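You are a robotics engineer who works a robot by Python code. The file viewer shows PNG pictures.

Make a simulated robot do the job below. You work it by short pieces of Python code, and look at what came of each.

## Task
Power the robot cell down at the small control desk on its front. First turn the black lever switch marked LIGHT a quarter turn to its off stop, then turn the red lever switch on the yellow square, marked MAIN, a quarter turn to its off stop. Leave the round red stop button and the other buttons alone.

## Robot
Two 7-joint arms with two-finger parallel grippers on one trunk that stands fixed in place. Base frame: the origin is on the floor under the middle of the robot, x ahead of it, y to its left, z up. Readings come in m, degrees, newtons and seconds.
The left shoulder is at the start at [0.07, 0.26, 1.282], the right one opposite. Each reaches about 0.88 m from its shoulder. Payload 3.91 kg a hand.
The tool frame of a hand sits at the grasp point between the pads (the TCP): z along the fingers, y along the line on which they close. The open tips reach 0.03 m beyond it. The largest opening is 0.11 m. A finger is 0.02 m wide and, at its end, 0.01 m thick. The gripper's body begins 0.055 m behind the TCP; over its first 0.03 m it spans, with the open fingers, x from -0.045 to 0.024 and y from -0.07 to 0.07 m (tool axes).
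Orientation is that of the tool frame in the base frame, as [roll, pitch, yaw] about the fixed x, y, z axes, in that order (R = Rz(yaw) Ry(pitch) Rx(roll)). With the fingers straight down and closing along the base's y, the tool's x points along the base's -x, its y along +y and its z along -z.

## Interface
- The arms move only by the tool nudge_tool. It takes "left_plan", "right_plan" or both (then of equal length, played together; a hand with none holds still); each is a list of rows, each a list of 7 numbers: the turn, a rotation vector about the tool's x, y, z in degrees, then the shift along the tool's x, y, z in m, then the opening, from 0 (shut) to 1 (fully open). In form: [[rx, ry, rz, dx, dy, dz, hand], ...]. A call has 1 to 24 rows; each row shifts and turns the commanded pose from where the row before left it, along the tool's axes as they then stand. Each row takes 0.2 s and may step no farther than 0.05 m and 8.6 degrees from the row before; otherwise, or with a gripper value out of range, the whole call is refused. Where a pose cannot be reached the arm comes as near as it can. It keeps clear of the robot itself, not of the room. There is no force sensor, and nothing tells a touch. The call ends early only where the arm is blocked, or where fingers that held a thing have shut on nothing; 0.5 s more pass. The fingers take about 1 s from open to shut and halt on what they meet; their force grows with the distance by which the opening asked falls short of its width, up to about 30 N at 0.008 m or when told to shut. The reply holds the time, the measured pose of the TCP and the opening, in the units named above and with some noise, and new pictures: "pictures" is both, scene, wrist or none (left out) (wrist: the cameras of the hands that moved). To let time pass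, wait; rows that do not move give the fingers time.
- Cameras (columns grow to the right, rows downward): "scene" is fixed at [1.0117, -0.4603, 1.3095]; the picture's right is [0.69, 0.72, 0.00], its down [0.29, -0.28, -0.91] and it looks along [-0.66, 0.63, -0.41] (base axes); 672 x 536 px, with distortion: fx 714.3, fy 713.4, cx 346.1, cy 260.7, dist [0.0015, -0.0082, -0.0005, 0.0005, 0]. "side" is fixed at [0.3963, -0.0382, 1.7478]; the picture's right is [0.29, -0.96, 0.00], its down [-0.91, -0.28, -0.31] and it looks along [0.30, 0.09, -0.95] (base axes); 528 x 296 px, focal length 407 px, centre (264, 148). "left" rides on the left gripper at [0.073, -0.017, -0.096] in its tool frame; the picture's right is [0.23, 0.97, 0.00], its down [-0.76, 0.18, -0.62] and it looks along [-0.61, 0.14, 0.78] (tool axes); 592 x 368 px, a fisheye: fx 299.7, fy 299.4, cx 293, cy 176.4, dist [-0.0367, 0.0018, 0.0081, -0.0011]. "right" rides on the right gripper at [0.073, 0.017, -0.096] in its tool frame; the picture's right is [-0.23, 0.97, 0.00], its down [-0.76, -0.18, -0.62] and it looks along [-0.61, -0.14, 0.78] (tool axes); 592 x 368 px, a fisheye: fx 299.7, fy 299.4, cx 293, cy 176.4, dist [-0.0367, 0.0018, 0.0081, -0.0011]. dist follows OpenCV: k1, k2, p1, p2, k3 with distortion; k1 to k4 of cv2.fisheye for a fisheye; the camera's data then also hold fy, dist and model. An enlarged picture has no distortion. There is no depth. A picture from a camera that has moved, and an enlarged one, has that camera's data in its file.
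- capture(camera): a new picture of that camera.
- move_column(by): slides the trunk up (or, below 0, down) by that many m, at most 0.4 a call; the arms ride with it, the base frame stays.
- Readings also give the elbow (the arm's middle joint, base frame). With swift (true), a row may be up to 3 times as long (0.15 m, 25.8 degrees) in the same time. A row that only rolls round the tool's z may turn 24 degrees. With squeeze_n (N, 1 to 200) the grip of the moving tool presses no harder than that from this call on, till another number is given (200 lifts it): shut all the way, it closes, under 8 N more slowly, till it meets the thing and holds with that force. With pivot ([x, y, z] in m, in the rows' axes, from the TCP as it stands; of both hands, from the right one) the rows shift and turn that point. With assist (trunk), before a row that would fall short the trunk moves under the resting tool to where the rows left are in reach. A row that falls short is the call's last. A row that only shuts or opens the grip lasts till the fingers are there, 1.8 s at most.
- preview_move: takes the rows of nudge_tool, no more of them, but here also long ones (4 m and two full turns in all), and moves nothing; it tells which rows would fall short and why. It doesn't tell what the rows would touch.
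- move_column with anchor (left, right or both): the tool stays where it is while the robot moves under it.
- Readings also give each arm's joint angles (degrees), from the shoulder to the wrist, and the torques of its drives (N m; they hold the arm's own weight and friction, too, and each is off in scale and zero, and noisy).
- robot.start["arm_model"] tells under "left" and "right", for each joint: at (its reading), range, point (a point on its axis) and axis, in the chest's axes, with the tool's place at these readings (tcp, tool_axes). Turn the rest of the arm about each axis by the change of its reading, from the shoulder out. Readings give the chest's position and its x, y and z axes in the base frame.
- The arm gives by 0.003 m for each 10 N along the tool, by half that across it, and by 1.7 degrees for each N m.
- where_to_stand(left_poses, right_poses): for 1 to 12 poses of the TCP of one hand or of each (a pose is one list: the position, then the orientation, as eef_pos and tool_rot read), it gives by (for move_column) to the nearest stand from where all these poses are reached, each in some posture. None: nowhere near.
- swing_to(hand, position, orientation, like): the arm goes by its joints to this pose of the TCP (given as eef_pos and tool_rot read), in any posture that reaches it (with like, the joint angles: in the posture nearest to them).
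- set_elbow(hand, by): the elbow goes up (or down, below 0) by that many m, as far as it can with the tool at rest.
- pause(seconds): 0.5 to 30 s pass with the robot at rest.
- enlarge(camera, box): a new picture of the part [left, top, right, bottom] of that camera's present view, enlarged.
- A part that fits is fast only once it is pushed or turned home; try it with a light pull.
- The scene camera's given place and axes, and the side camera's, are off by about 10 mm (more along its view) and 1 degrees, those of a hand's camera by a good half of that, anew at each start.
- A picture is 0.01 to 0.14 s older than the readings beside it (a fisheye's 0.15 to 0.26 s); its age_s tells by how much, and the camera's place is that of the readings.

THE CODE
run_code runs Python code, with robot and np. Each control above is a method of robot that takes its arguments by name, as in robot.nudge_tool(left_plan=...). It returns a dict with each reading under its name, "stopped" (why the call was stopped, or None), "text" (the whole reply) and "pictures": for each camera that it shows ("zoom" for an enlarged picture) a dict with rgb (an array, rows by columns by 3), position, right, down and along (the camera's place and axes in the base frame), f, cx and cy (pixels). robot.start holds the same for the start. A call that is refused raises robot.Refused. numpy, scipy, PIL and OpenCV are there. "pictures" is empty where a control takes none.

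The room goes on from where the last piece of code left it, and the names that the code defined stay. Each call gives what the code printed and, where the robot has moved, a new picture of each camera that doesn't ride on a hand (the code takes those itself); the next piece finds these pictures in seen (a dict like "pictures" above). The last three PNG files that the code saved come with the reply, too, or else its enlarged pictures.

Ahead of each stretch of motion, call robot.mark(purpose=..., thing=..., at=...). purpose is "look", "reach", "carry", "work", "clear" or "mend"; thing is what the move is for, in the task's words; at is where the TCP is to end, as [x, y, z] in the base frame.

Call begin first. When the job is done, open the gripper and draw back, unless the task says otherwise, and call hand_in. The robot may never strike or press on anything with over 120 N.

Request:
begin()

```text
The code runs in /workdir/runs/start0.
t: 0.0
left_eef_pos: [0.5234, 0.1797, 1.1832]
left_tool_rot: [-179.9, -0.1, -179.9]
left_gripper_width: 0.1101
left_joint angles: [119.4, 23.0, -104.4, 98.8, -83.6, 26.2, 163.9]
left_joint torques: [22.36, -1.5, 6.5, -1.44, 0.15, -0.09, -0.18]
left_elbow: [0.388, 0.3809, 1.4525]
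right_eef_pos: [0.4368, -0.1346, 1.1285]
right_tool_rot: [-180.0, 0.1, -179.9]
right_gripper_width: 0.1099
right_joint angles: [123.2, 19.4, -112.4, 121.3, -64.8, 21.3, -169.6]
right_joint torques: [20.54, -0.5, 5.83, -5.67, 0.42, 0.04, -0.05]
right_elbow: [0.3831, -0.3574, 1.4721]
trunk travel left (down, up): [-0.792, 0.148]
chest position: [0.0008, 0.0008, 1.2824]
chest axes: [[1.0, 0.0004, -0.0002], [-0.0004, 1.0, 0.0], [0.0002, 0.0, 1.0]]
at 0 s; pictures: scene, side
```

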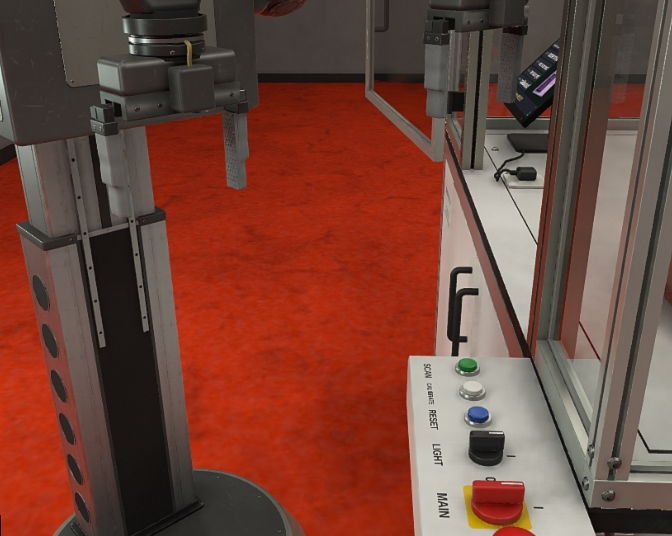

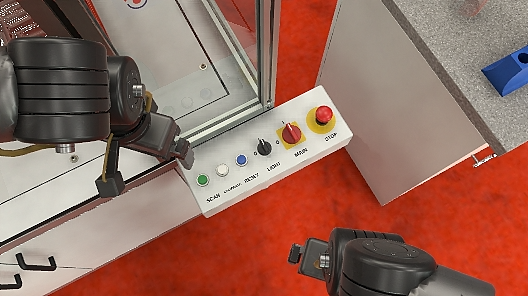

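```python
from PIL import Image
print(robot.start.keys())
for k,v in robot.start['pictures'].items():
    print(k,{a:b for a,b in v.items() if a!='rgb'})
z1=robot.enlarge(camera='side',box=[235,100,335,180])
z2=robot.enlarge(camera='scene',box=[420,400,570,536])
z3=robot.enlarge(camera='side',box=[160,70,370,230])
for i,z in enumerate([z1,z2,z3]):
    p=z['pictures']['zoom']; print({a:b for a,b in p.items() if a!='rgb'},p['rgb'].shape)
    Image.fromarray(p['rgb']).save(f'z{i}.png')
print(robot.start['arm_model'])
```

```text
dict_keys(['stopped', 'text', 't', 'left_eef_pos', 'left_tool_rot', 'left_gripper_width', 'left_joint angles', 'left_joint torques', 'left_elbow', 'right_eef_pos', 'right_tool_rot', 'right_gripper_width', 'right_joint angles', 'right_joint torques', 'right_elbow', 'trunk travel left (down, up)', 'chest position', 'chest axes', 'pictures', 'arm_model'])
scene {'position': array([ 1.0117, -0.4603,  1.3095]), 'right': array([0.6922, 0.7217, 0.    ]), 'down': array([ 0.2925, -0.2805, -0.9142]), 'along': array([-0.6598,  0.6328, -0.4053]), 'f': 714.3, 'cx': 346.1, 'cy': 260.7, 'fy': 713.4, 'dist': array([ 0.0015, -0.0082, -0.0005,  0.0005,  0.    ]), 'model': 'radial', 'age_s': 0.024}
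right {'position': array([ 0.3657, -0.1186,  1.2247]), 'right': array([2.263e-01, 9.740e-01, 9.000e-04]), 'down': array([ 0.7614, -0.1775,  0.6235]), 'along': array([ 0.6075, -0.1404, -0.7818]), 'f': 299.7, 'cx': 293.0, 'cy': 176.4, 'fy': 299.4, 'dist': array([-0.0367,  0.0018,  0.0081, -0.0011]), 'model': 'fisheye', 'age_s': 0.164}
left {'position': array([0.4491, 0.1613, 1.2792]), 'right': array([-2.267e-01,  9.740e-01,  4.000e-04]), 'down': array([0.7611, 0.1769, 0.6241]), 'along': array([ 0.6077,  0.1418, -0.7814]), 'f': 299.7, 'cx': 293.0, 'cy': 176.4, 'fy': 299.4, 'dist': array([-0.0367,  0.0018,  0.0081, -0.0011]), 'model': 'fisheye', 'age_s': 0.194}
side {'position': array([ 0.3963, -0.0382,  1.7478]), 'right': array([ 0.2944, -0.9557,  0.    ]), 'down': array([-0.9078, -0.2797, -0.3126]), 'along': array([ 0.2987,  0.092 , -0.9499]), 'f': 406.6, 'cx': 264.0, 'cy': 148.0, 'age_s': 0.032}
{'position': array([ 0.3963, -0.0382,  1.7478]), 'right': array([ 0.2944, -0.9557,  0.    ]), 'down': array([-0.9078, -0.2797, -0.3126]), 'along': array([ 0.2987,  0.092 , -0.9499]), 'f': 1504.5, 'cx': 186.3, 'cy': 177.6, 'age_s': 0.032} (296, 528, 3)
{'position': array([ 1.0117, -0.4603,  1.3095]), 'right': array([0.6922, 0.7217, 0.    ]), 'down': array([ 0.2925, -0.2805, -0.9142]), 'along': array([-0.6598,  0.6328, -0.4053]), 'f': 2817.7, 'cx': -251.4, 'cy': -550.4, 'age_s': 0.024} (538, 672, 3)
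{'position': array([ 0.3963, -0.0382,  1.7478]), 'right': array([ 0.2944, -0.9557,  0.    ]), 'down': array([-0.9078, -0.2797, -0.3126]), 'along': array([ 0.2987,  0.092 , -0.9499]), 'f': 752.3, 'cx': 262.1, 'cy': 144.3, 'age_s': 0.032} (296, 528, 3)
{'left': {'at': [119.42, 22.98, -104.37, 98.77, -83.65, 26.25, 163.85], 'range': [[-66.0, 170.0], [-23.0, 147.0], [-147.0, 147.0], [2.0, 144.0], [-84.0, 84.0], [-115.0, 115.0], [-172.0, 172.0]], 'point': [[0.0698, 0.1878, 0.0001], [0.0698, 0.2601, 0.0001], [0.1608, 0.3044, 0.0514], [0.3872, 0.3802, 0.1703], [0.489, 0.1696, 0.1611], [0.522, 0.1791, 0.0915], [0.522, 0.1791, 0.0365]], 'axis': [[0.0, -1.0, 0.0], [-0.4913, 0.0, 0.871], [-0.8019, -0.3904, -0.4524], [0.3916, 0.2286, -0.8913], [-0.8613, -0.2498, -0.4424], [-0.2784, 0.9605, -0.0002], [-0.0002, 0.0001, 1.0]], 'slides': [False, False, False, False, False, False, False], 'tcp': [0.522, 0.1791, -0.0985], 'tool_axes': [[-1.0, -0.0003, -0.0002], [-0.0003, 1.0, -0.0001], [0.0002, -0.0001, -1.0]]}, 'right': {'at': [123.2, 19.41, -112.35, 121.28, -64.82, 21.3, -169.57], 'range': [[-66.0, 170.0], [-23.0, 147.0], [-147.0, 147.0], [2.0, 144.0], [-84.0, 84.0], [-115.0, 115.0], [-172.0, 172.0]], 'point': [[0.0698, -0.1878, 0.0001], [0.0698, -0.2602, 0.0001], [0.1593, -0.2979, 0.0587], [0.3828, -0.3589, 0.1909], [0.4084, -0.1406, 0.1102], [0.4361, -0.1355, 0.038], [0.4362, -0.1355, -0.017]], 'axis': [[0.0, -1.0, 0.0], [0.5477, 0.0, -0.8367], [0.7891, -0.3323, 0.5166], [-0.4008, 0.3587, 0.843], [0.9161, 0.169, 0.3637], [-0.1814, 0.9834, 0.0], [0.0004, 0.0001, -1.0]], 'slides': [False, False, False, False, False, False, False], 'tcp': [0.4362, -0.1354, -0.152], 'tool_axes': [[-1.0, -0.0003, -0.0004], [-0.0003, 1.0, 0.0001], [0.0004, 0.0001, -1.0]]}}
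at 0 s; pictures: z0.png, z1.png, z2.png
```

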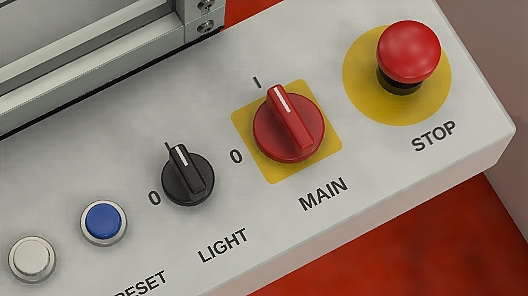

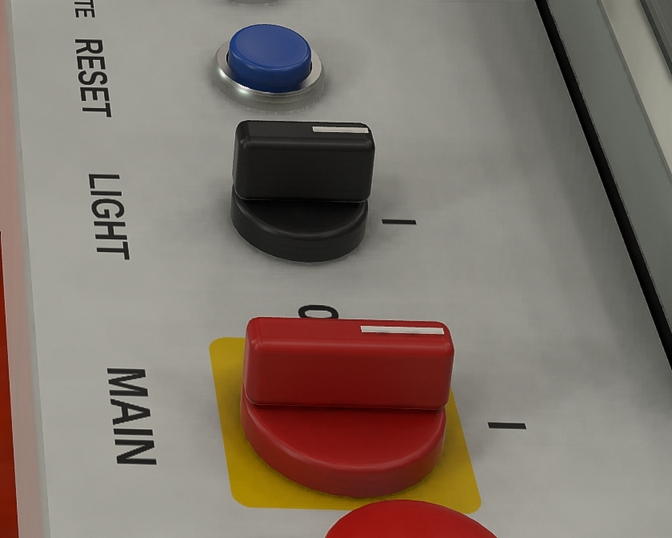

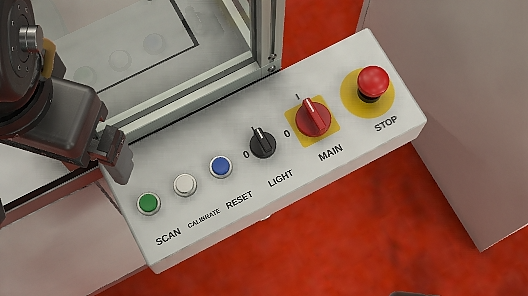

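```python
cr=robot.capture(camera='right'); cl=robot.capture(camera='left')
print(cr['pictures'].keys())
Image.fromarray(np.vstack([cr['pictures']['right']['rgb'],cl['pictures']['left']['rgb']])).resize((1184,1472),Image.LANCZOS).save('w.png')
a=robot.enlarge(camera='side',box=[240,115,320,165])['pictures']['zoom']
print({k:b for k,b in a.items() if k!='rgb'},a['rgb'].shape)
Image.fromarray(a['rgb']).resize((a['rgb'].shape[1]*2,a['rgb'].shape[0]*2),Image.LANCZOS).save('a.png')
b=z2['pictures']['zoom']
Image.fromarray(b['rgb']).resize((b['rgb'].shape[1]*2,b['rgb'].shape[0]*2),Image.LANCZOS).save('b.png')
```

```text
dict_keys(['right'])
{'position': array([ 0.3963, -0.0382,  1.7478]), 'right': array([ 0.2944, -0.9557,  0.    ]), 'down': array([-0.9078, -0.2797, -0.3126]), 'along': array([ 0.2987,  0.092 , -0.9499]), 'f': 2407.2, 'cx': 169.3, 'cy': 195.4, 'age_s': 0.032} (296, 528, 3)
at 0 s; pictures: w.png, a.png, b.png
```

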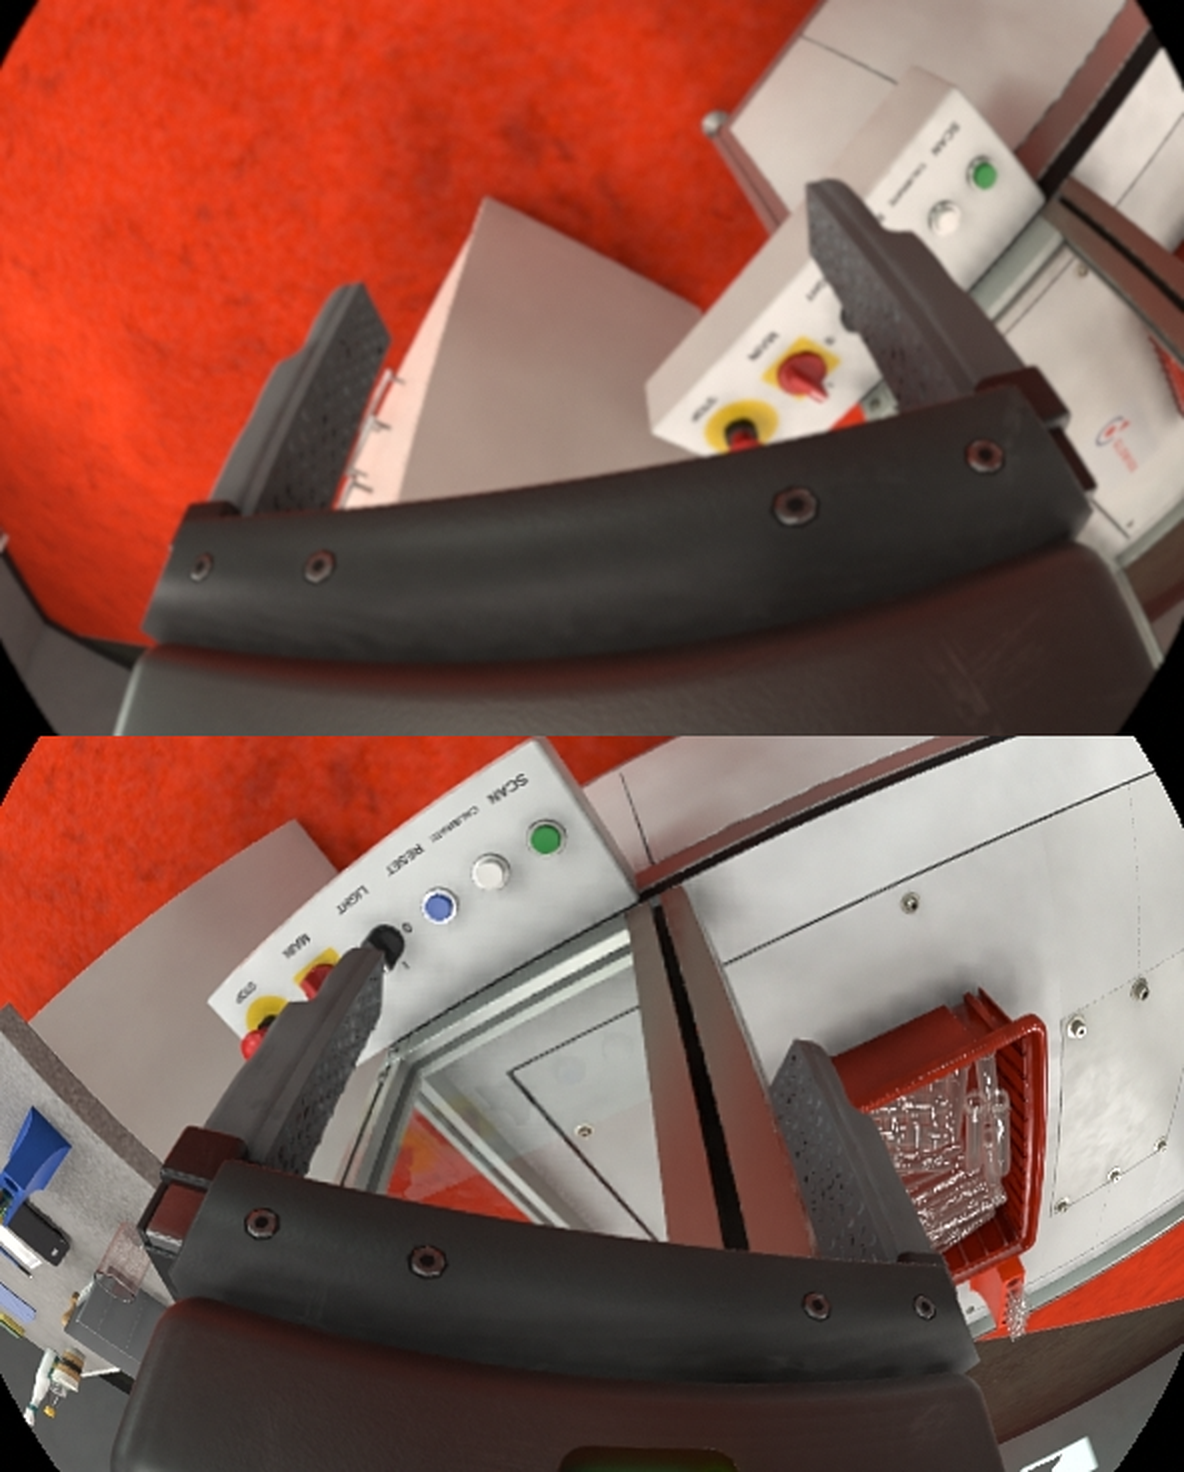

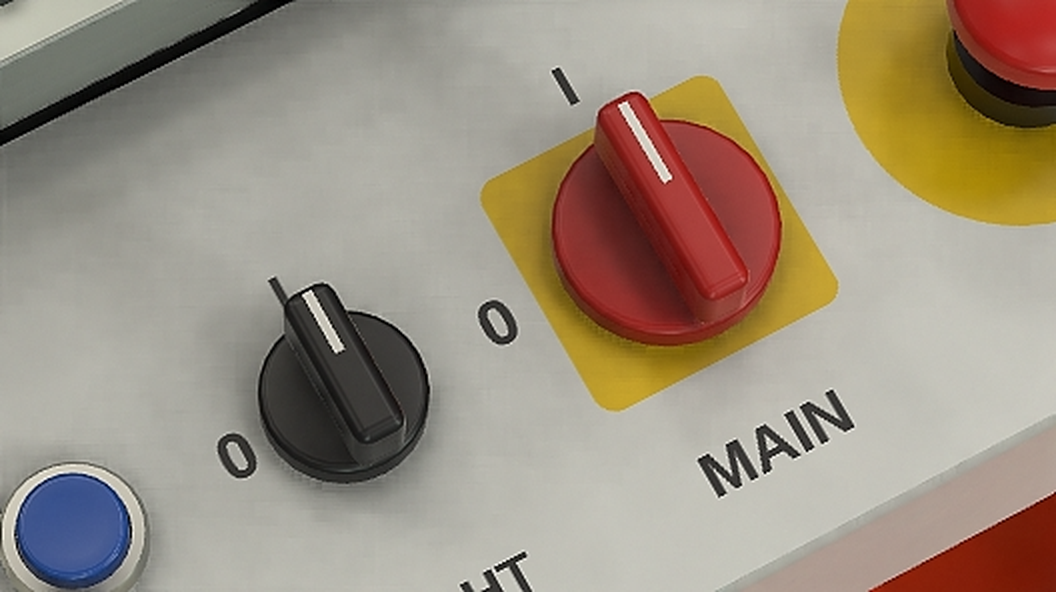

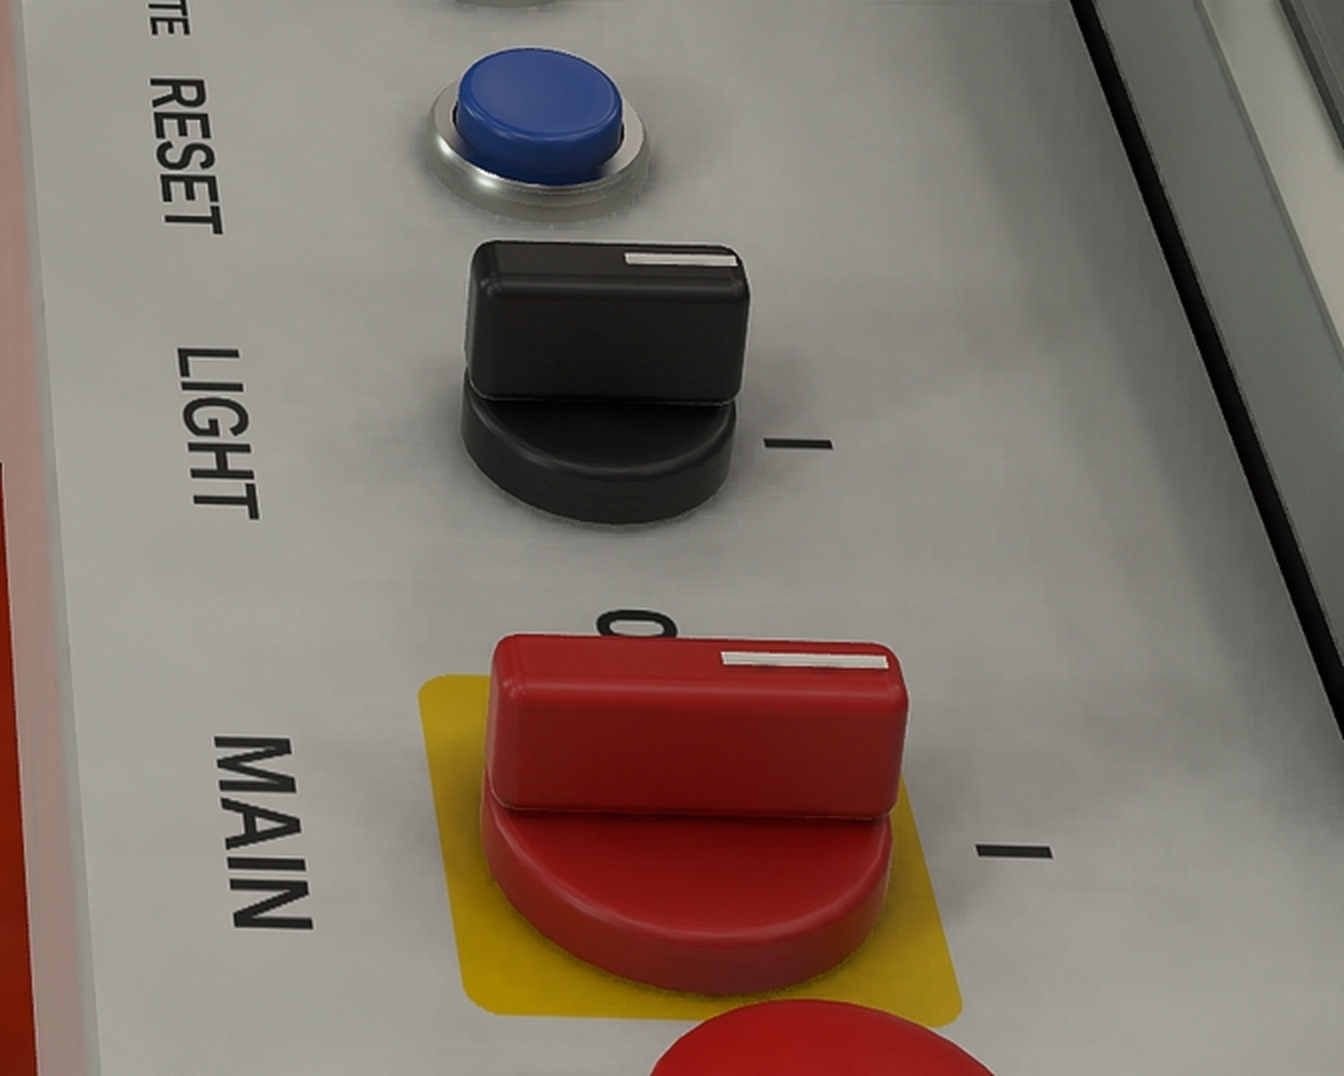

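```python
import cv2
from scipy.spatial.transform import Rotation as Rot
np.set_printoptions(precision=4,suppress=True)
def ray(c,u,v):
    fx=c['f'];fy=c.get('fy',fx)
    K=np.array([[fx,0,c['cx']],[0,fy,c['cy']],[0,0,1.]])
    p=np.array([[[u,v]]],float)
    if c.get('model')=='fisheye': x,y=cv2.fisheye.undistortPoints(p,K,np.array(c['dist'],float))[0,0]
    elif c.get('model')=='radial': x,y=cv2.undistortPoints(p,K,np.array(c['dist'],float))[0,0]
    else: x,y=(u-c['cx'])/fx,(v-c['cy'])/fy
    d=x*np.array(c['right'])+y*np.array(c['down'])+np.array(c['along'])
    return np.array(c['position'],float),d/np.linalg.norm(d)
def tri(rs):
    A=np.zeros((3,3));B=np.zeros(3)
    for o,d in rs:
        M=np.eye(3)-np.outer(d,d);A+=M;B+=M@o
    p=np.linalg.solve(A,B)
    return p,[round(float(np.linalg.norm(np.cross(p-o,d))),4) for o,d in rs]
def proj(c,P):
    q=np.array(P)-c['position'];q=np.array([q@c['right'],q@c['down'],q@c['along']])
    fx=c['f'];fy=c.get('fy',fx)
    K=np.array([[fx,0,c['cx']],[0,fy,c['cy']],[0,0,1.]])
    if c.get('model')=='fisheye': return cv2.fisheye.projectPoints(q.reshape(1,1,3),np.zeros(3),np.zeros(3),K,np.array(c['dist']))[0][0,0]
    if c.get('model')=='radial': return cv2.projectPoints(q.reshape(1,1,3),np.zeros(3),np.zeros(3),K,np.array(c['dist']))[0][0,0]
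    return (K@q/q[2])[:2]
def h(u,v,s=2): return ((u+.5)/s-.5,(v+.5)/s-.5)
pts={'Lstripe_in':((339,352),(626,258)),'Lstripe_out':((307,292),(737,260)),
'Mstripe_in':((667,181),(722,658)),'Mstripe_out':((623,103),(887,662)),
'MI_in':((575,103),(977,850)),'MI_out':((556,69),(1052,852)),'LI_out':((272,278),(832,444)),
'blue':((73,527),(540,92)),'M0':((497,323),(637,626))}
P={}
for k,(pa,pb) in pts.items():
    P[k],e=tri([ray(a,*h(*pa)),ray(b,*h(*pb))]);print(k,P[k],e)
S=robot.start['pictures']
for cam in ['right','left']:
    print(cam,{k:proj(S[cam],P[k])*2 for k in P})
zr=robot.enlarge(camera='right',box=[330,50,530,240])['pictures']['zoom']
zl=robot.enlarge(camera='left',box=[100,10,310,170])['pictures']['zoom']
for n,z in (('zr',zr),('zl',zl)):
    print({k:b_ for k,b_ in z.items() if k!='rgb'},z['rgb'].shape)
    Image.fromarray(z['rgb']).resize((z['rgb'].shape[1]*2,z['rgb'].shape[0]*2),Image.LANCZOS).save(n+'.png')
```

```text
Lstripe_in [0.6852 0.0514 0.8571] [0.0014, 0.0014]
Lstripe_out [0.6953 0.0612 0.8572] [0.0015, 0.0015]
Mstripe_in [ 0.7376 -0.0007  0.8571] [0.0004, 0.0004]
Mstripe_out [0.7511 0.0123 0.8571] [0.0006, 0.0006]
MI_in [0.7598 0.0233 0.8277] [0.0005, 0.0005]
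MI_out [0.7661 0.0293 0.8277] [0.0007, 0.0007]
LI_out [0.7057 0.072  0.8279] [0.0014, 0.0014]
blue [0.6414 0.0932 0.8389] [0.0021, 0.0021]
M0 [0.7093 0.0252 0.8284] [0.0008, 0.0008]
right {'Lstripe_in': array([870.5983, 333.4948]), 'Lstripe_out': array([879.8492, 340.8859]), 'Mstripe_in': array([812.4986, 390.4083]), 'Mstripe_out': array([825.5396, 398.5668]), 'MI_in': array([827.0347, 381.8129]), 'MI_out': array([832.5035, 385.4123]), 'LI_out': array([877.8034, 328.0112]), 'blue': array([908.9804, 270.7716]), 'M0': array([831.0879, 340.4187])}
left {'Lstripe_in': array([387.7733, 225.6276]), 'Lstripe_out': array([398.1787, 238.2272]), 'Mstripe_in': array([329.5095, 269.5845]), 'Mstripe_out': array([343.0818, 284.7519]), 'MI_in': array([364.1415, 277.4467]), 'MI_out': array([369.9667, 284.0342]), 'LI_out': array([418.0231, 234.929 ]), 'blue': array([447.418 , 176.2001]), 'M0': array([367.3657, 230.4711])}
{'position': array([ 0.3657, -0.1186,  1.2247]), 'right': array([0.2263, 0.974 , 0.0009]), 'down': array([ 0.7614, -0.1775,  0.6235]), 'along': array([ 0.6075, -0.1404, -0.7818]), 'f': 572.9, 'cx': -71.6, 'cy': 390.4, 'age_s': 0.164} (592, 592, 3)
{'position': array([0.4491, 0.1613, 1.2792]), 'right': array([-0.2267,  0.974 ,  0.0004]), 'down': array([0.7611, 0.1769, 0.6241]), 'along': array([ 0.6077,  0.1418, -0.7814]), 'f': 614.3, 'cx': 552.3, 'cy': 540.9, 'age_s': 0.194} (592, 592, 3)
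at 0 s; pictures: zr.png, zl.png
```

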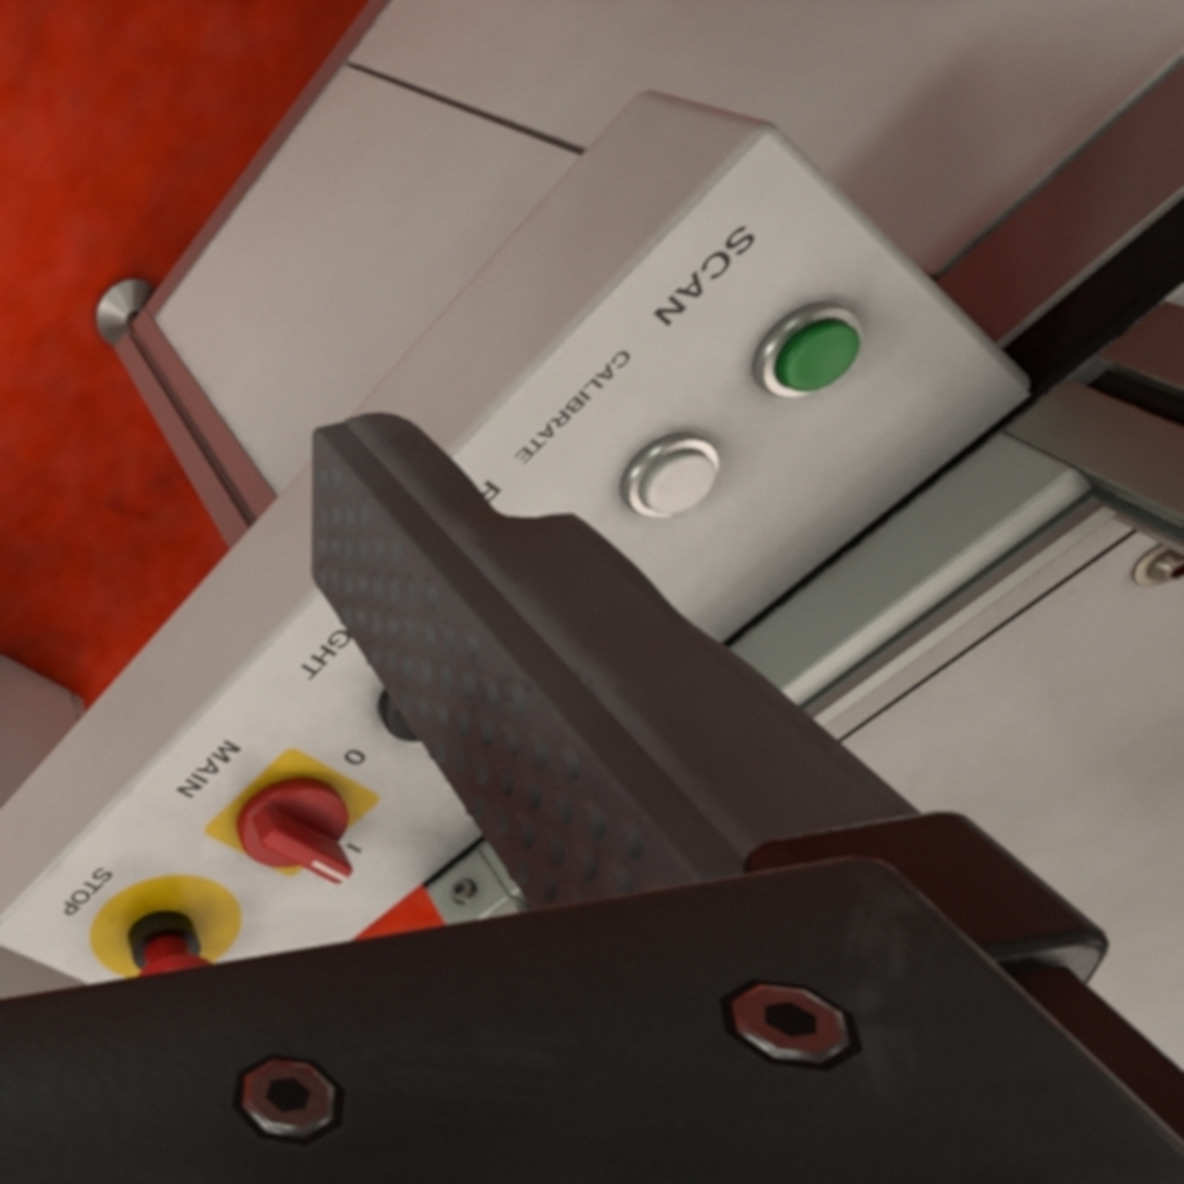

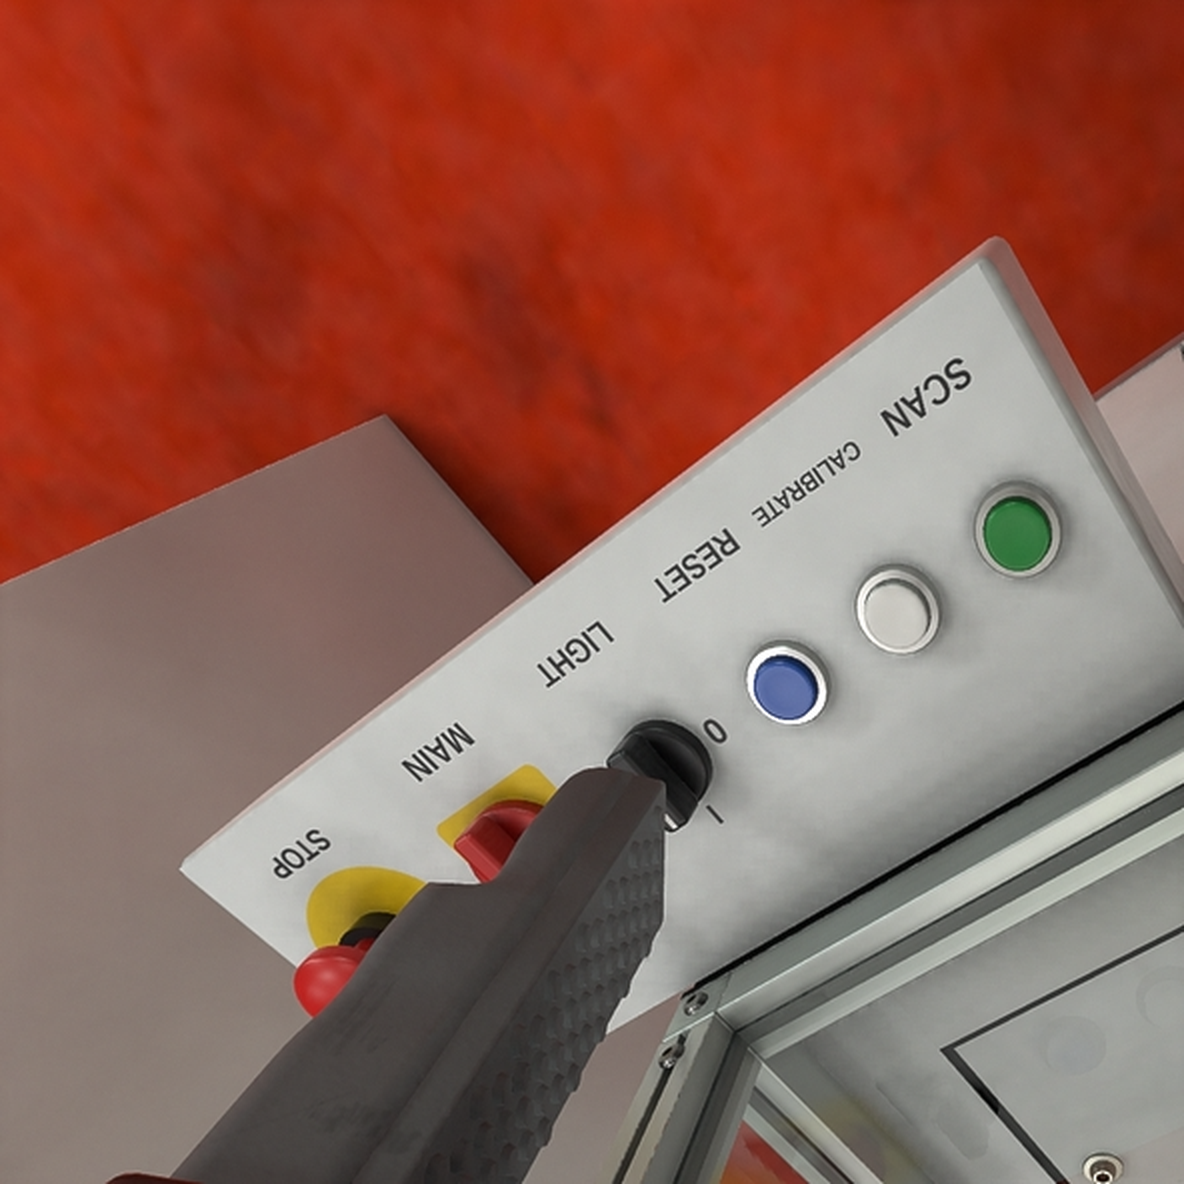

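```python
def up(z,n,s=2):
    Image.fromarray(z['rgb']).resize((z['rgb'].shape[1]*s,z['rgb'].shape[0]*s),Image.LANCZOS).save(n+'.png')
s2=robot.enlarge(camera='scene',box=[390,320,660,536])['pictures']['zoom'];up(s2,'s2')
d2=z3['pictures']['zoom'];up(d2,'d2',3)
s3=robot.enlarge(camera='scene',box=[60,0,320,230])['pictures']['zoom'];up(s3,'s3')
for name,p in (('L',[0.683,0.049,0.872]),('M',[0.735,-0.003,0.872])):
    for yaw in (44,134):
        for hand in ('left','right'):
            r=robot.where_to_stand(**{hand+'_poses':[p+[180,0,180+yaw-360]]})
            print(name,yaw,hand,r['text'])
```

```text
L 44 left by: -0.2
L 44 right by: None
L 134 left by: -0.2
L 134 right by: None
M 44 left by: None
M 44 right by: None
M 134 left by: None
M 134 right by: None
at 0 s; pictures: scene, side, s2.png, d2.png, s3.png
```

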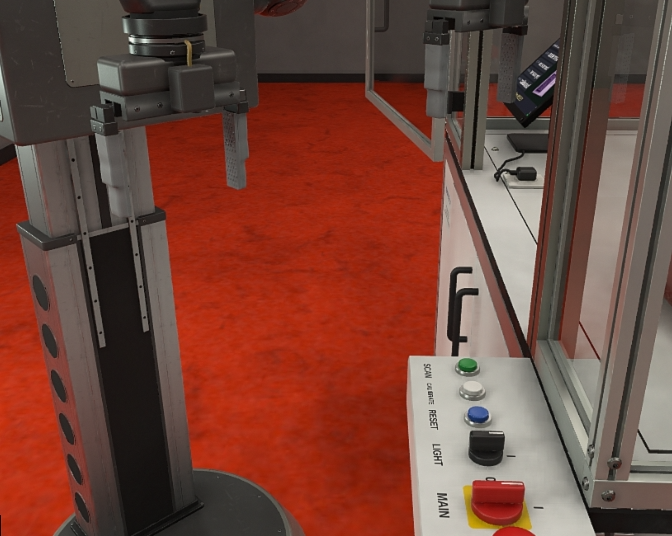

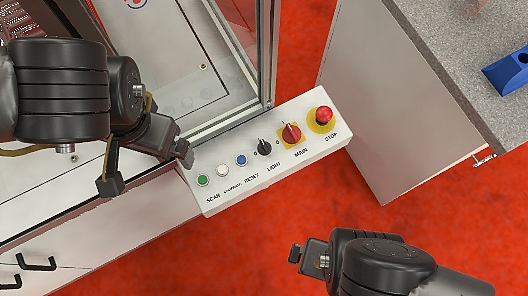

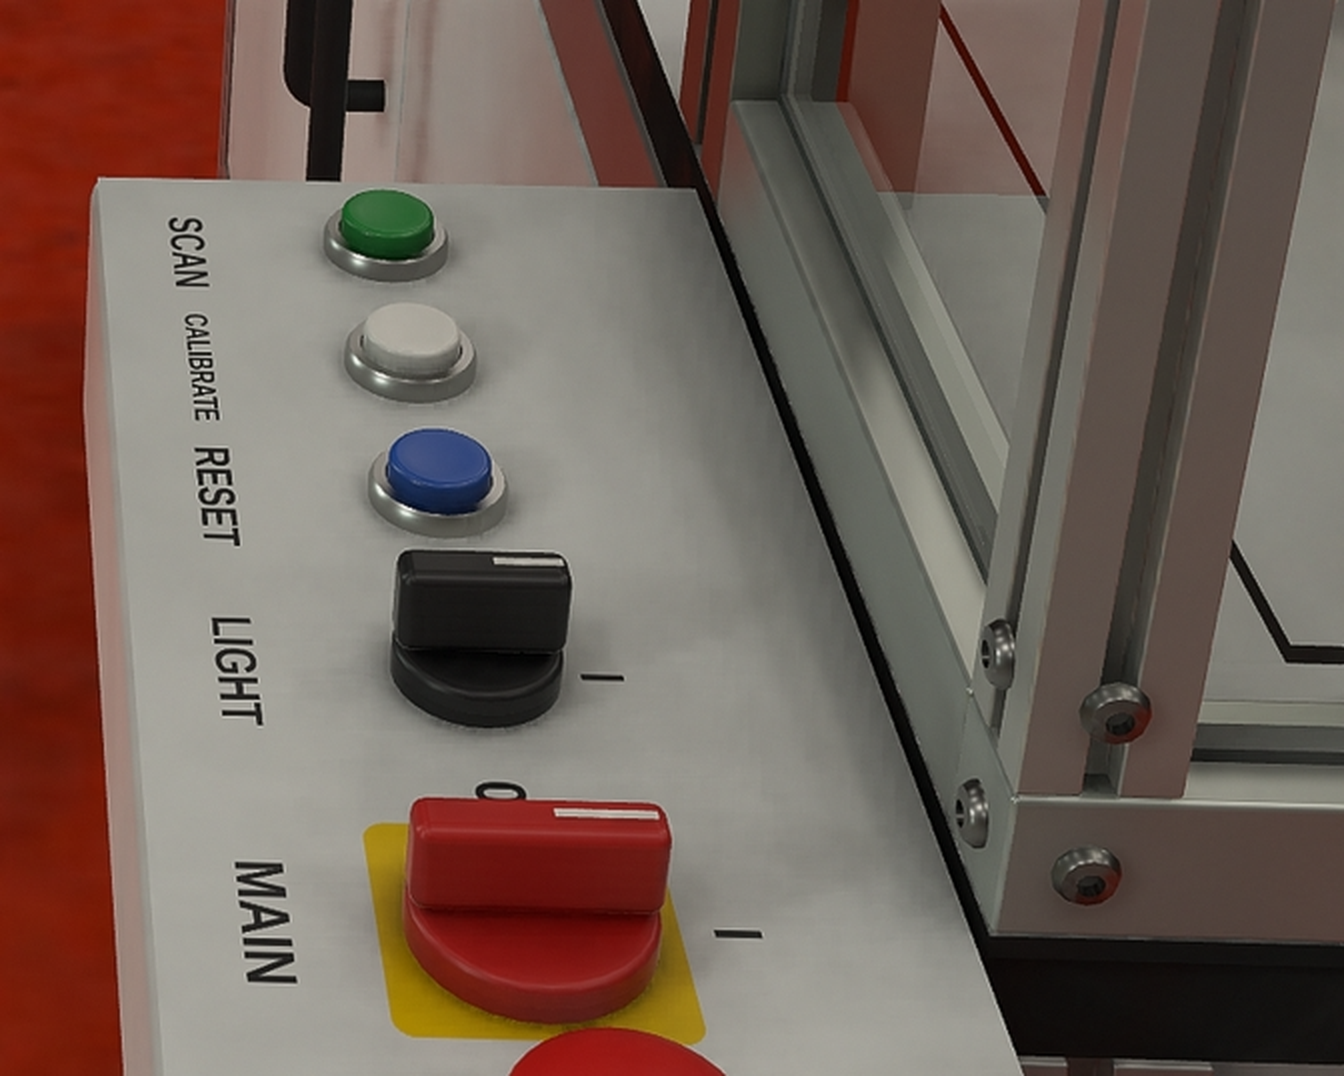

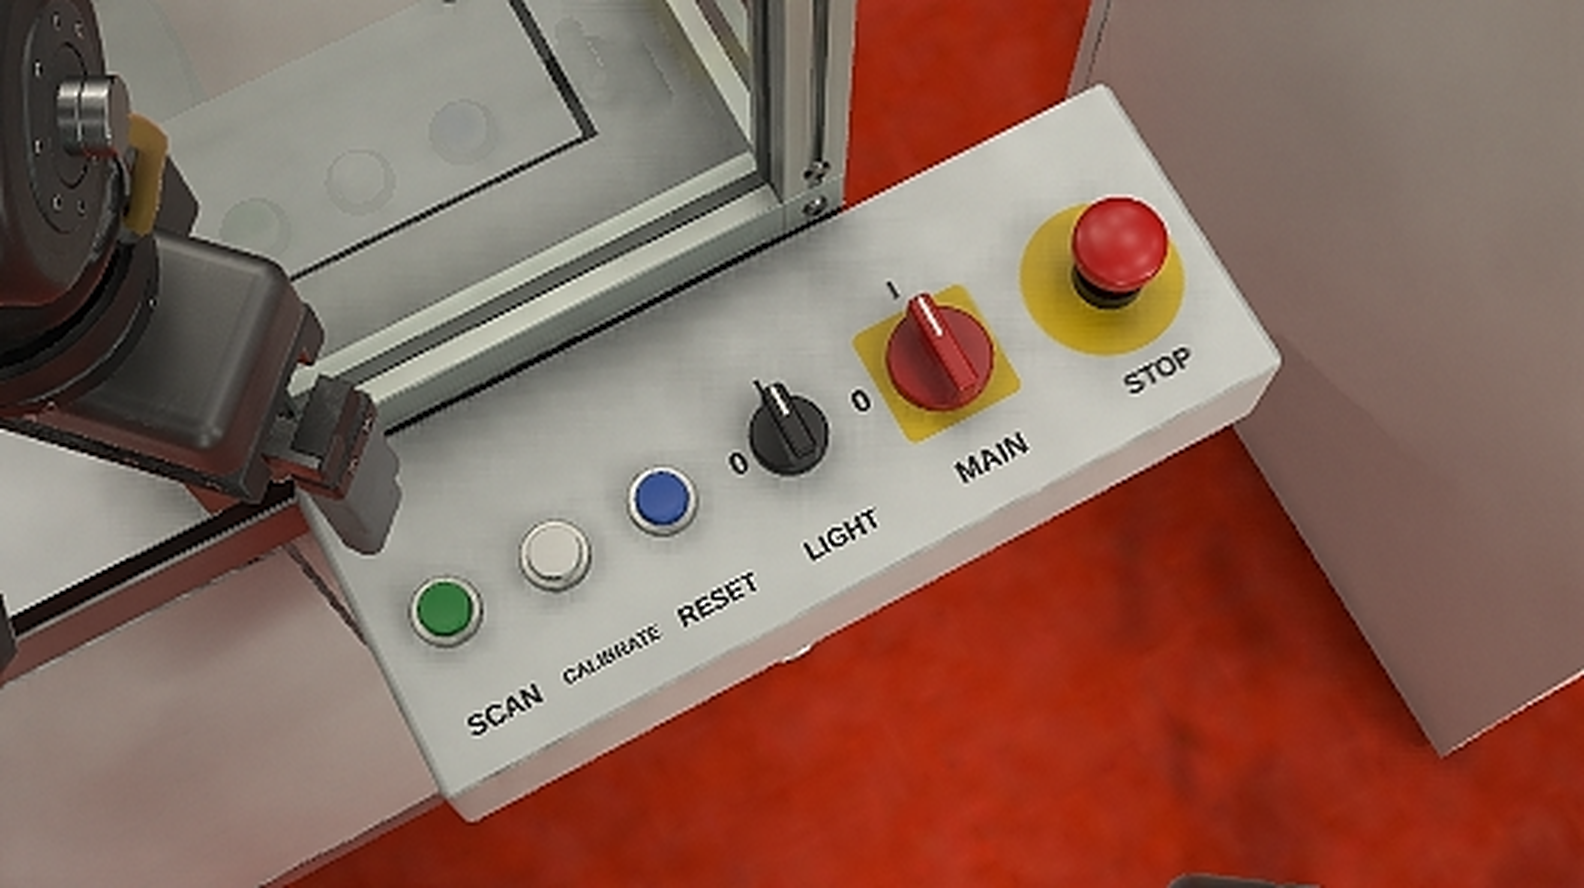

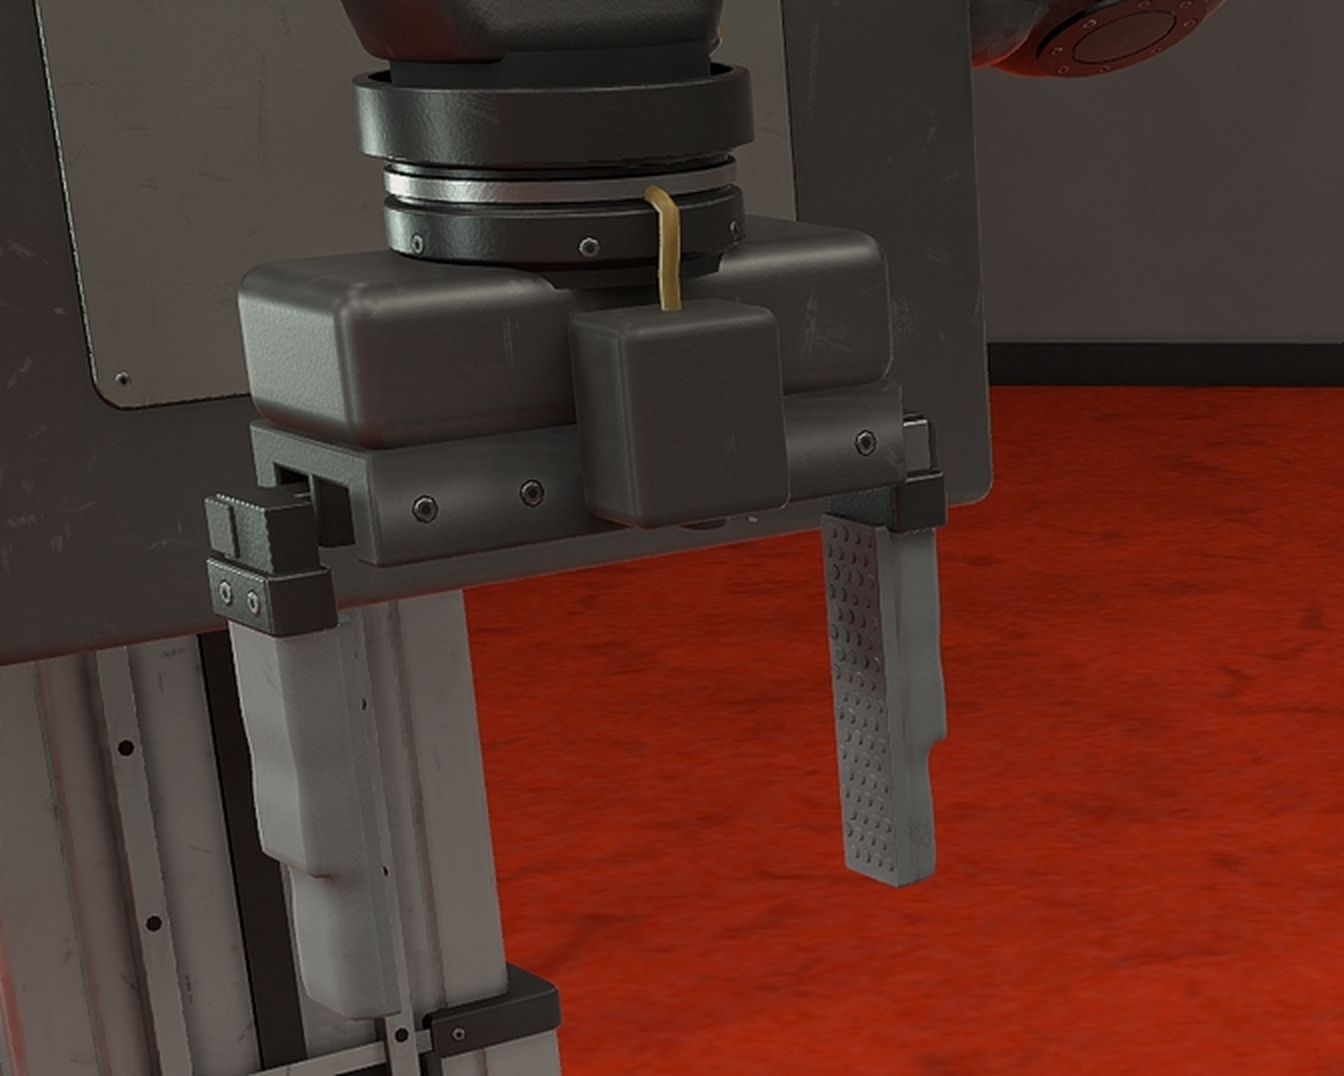

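```python
from scipy.optimize import least_squares
obs=[] # (camname, camdict, pointname, u,v, sigma px)
def add(cn,c,s,d,sig=0.7):
    for k,(u,v) in d.items(): obs.append((cn,c,k,*h(u,v,s),sig))
add('side',a,2,{k:v[0] for k,v in pts.items()}|{'L0':(237,456)},1)
add('scene',b,2,{k:v[1] for k,v in pts.items()}|{'LI_in':(765,442)},1)
add('scene',s2,2,{'green':(387,213),'white':(411,329),'scr1':(963,814),'scr2':(989,654),'cFL':(100,179)},1.2)
add('side',d2,3,{'green':(444,607),'white':(554,551),'scr1':(815,207),'scr2':(817,173),'cFL':(449,797),'cFR':(1279,360),'stop':(1120,238)},0.8)
add('right',zr,2,{'green':(820,357),'white':(675,481),'Mstripe_in':(315,862),'Mstripe_out':(341,880),'M0':(354,758),'scr1':(465,890),'cFL':(768,133)},1)
add('left',zl,2,{'green':(1017,535),'white':(896,614),'blue':(785,689),'L0':(714,731),'LI_out':(721,823),'LI_in':(707,807),'scr1':(696,1001),'scr2':(671,1055),'cFL':(980,260),'cFR':(182,868)},1)
obs=[o for o in obs if o[2]!='stop']
def corr(c,x):
    Rm=np.array([c['right'],c['down'],c['along']]).T
    R2=Rm@Rot.from_rotvec(x[3:]).as_matrix()
    d=dict(c);d['position']=np.array(c['position'])+Rm@x[:3];d['right'],d['down'],d['along']=R2.T
    return d
cams=['scene','side','right','left']
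def BA(obs,known={},kn_sig=0.002):
    names=sorted({o[2] for o in obs})
    p0=[known[n] if n in known else tri([ray(o[1],o[3],o[4]) for o in obs if o[2]==n])[0] for n in names]
    x0=np.r_[np.zeros(24),np.ravel(p0)]
    flat=[n for n in ['MI_in','MI_out','LI_out','LI_in','M0','L0','cFL','cFR'] if n in names]
    def res(x):
        C={n:x[6*i:6*i+6] for i,n in enumerate(cams)};Q=dict(zip(names,x[24:].reshape(-1,3)))
        r=[]
        for cn,c,k,u,v,s in obs: r+=list((proj(corr(c,C[cn]),Q[k])-[u,v])/s)
        for n in cams:
            k=1 if n in('scene','side') else .55
            r+=list(C[n]/(k*np.array([.006,.006,.01,.01,.01,.01])))
        zs=np.array([Q[n][2] for n in flat]);r+=list((zs-zs.mean())/0.0007)
        zs=np.array([Q[n][2] for n in('green','white','blue')]);r+=list((zs-zs.mean())/0.0005)
        for n in known:
            if n in Q: r+=list((Q[n]-known[n])/kn_sig)
        return np.array(r)
    s=least_squares(res,x0,loss='soft_l1',f_scale=2,x_scale=0.01)
    cov=np.linalg.inv(s.jac.T@s.jac);sd=np.sqrt(np.diag(cov))
    return {n:s.x[6*i:6*i+6] for i,n in enumerate(cams)},dict(zip(names,s.x[24:].reshape(-1,3))),dict(zip(names,sd[24:].reshape(-1,3))),s.fun
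st=robot.start
def pose(r,hand='right'): return np.array(r[hand+'_eef_pos']),Rot.from_euler('xyz',r[hand+'_tool_rot'],degrees=True).as_matrix()
p0,R0=pose(st)
known={'tipA':p0+R0@[-.01,.055,.03],'tipB':p0+R0@[.01,.055,.03]}
for k in known: print(k,proj(s3,known[k])*2,proj(zr,known[k])*2)
C,Q,SD,f=BA(obs)
print(C);
for k in Q: print(k,Q[k],SD[k])
print(np.abs(f).max(),np.sqrt((f**2).mean()))
for k in known: print(k,proj(corr(s3,C['scene']),known[k])*2,proj(corr(zr,C['right']),known[k])*2)
e=Q['M0']-Q['L0'];print('row',np.degrees(np.arctan2(*(Q['cFR']-Q['cFL'])[1::-1])),np.degrees(np.arctan2(*(Q['blue']-Q['green'])[1::-1])))
```

```text
tipA [846.3429 840.8529] [309.2244 588.638 ]
tipB [791.6857 820.6522] [311.2008 436.717 ]
{'scene': array([ 0.0001, -0.0036, -0.0018,  0.0022, -0.0157, -0.0047]), 'side': array([ 0.0011,  0.0016, -0.0062, -0.0029,  0.0037,  0.0074]), 'right': array([ 0.0008,  0.0008,  0.0065,  0.0055, -0.0024,  0.0121]), 'left': array([ 0.0003, -0.0013, -0.0014,  0.0011,  0.0003, -0.0071])}
L0 [0.6609 0.0598 0.8366] [0.0038 0.0029 0.0057]
LI_in [0.693  0.058  0.8367] [0.0039 0.0029 0.0057]
LI_out [0.699  0.0641 0.8366] [0.004  0.0029 0.0057]
Lstripe_in [0.6785 0.044  0.8651] [0.0038 0.0028 0.0054]
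Lstripe_out [0.6886 0.0536 0.8654] [0.0039 0.0028 0.0054]
M0 [0.7026 0.0178 0.8365] [0.004  0.0028 0.0056]
MI_in [0.753  0.0159 0.8362] [0.0043 0.0029 0.0057]
MI_out [0.7592 0.0218 0.8363] [0.0043 0.0029 0.0057]
Mstripe_in [ 0.731  -0.0078  0.8649] [0.0041 0.0028 0.0053]
Mstripe_out [0.7445 0.005  0.8652] [0.0042 0.0028 0.0054]
blue [0.6346 0.0856 0.8469] [0.0036 0.0029 0.0056]
cFL [0.4924 0.1314 0.8361] [0.0033 0.0032 0.0058]
cFR [ 0.772  -0.1493  0.8362] [0.0046 0.0034 0.0057]
green [0.5635 0.1572 0.8466] [0.0034 0.0033 0.0057]
scr1 [0.7762 0.0605 0.8529] [0.0045 0.003  0.0056]
scr2 [0.7761 0.0601 0.8902] [0.0044 0.0029 0.0052]
white [0.5988 0.121  0.8463] [0.0035 0.0031 0.0057]
2.198442104432935 0.5529668801952892
tipA [902.9893 864.6044] [324.0461 573.0476]
tipB [848.8503 844.0284] [325.2472 411.8259]
row -45.11128697709802 -45.19551858755672
at 0 s; pictures: none, as the robot has not moved
```

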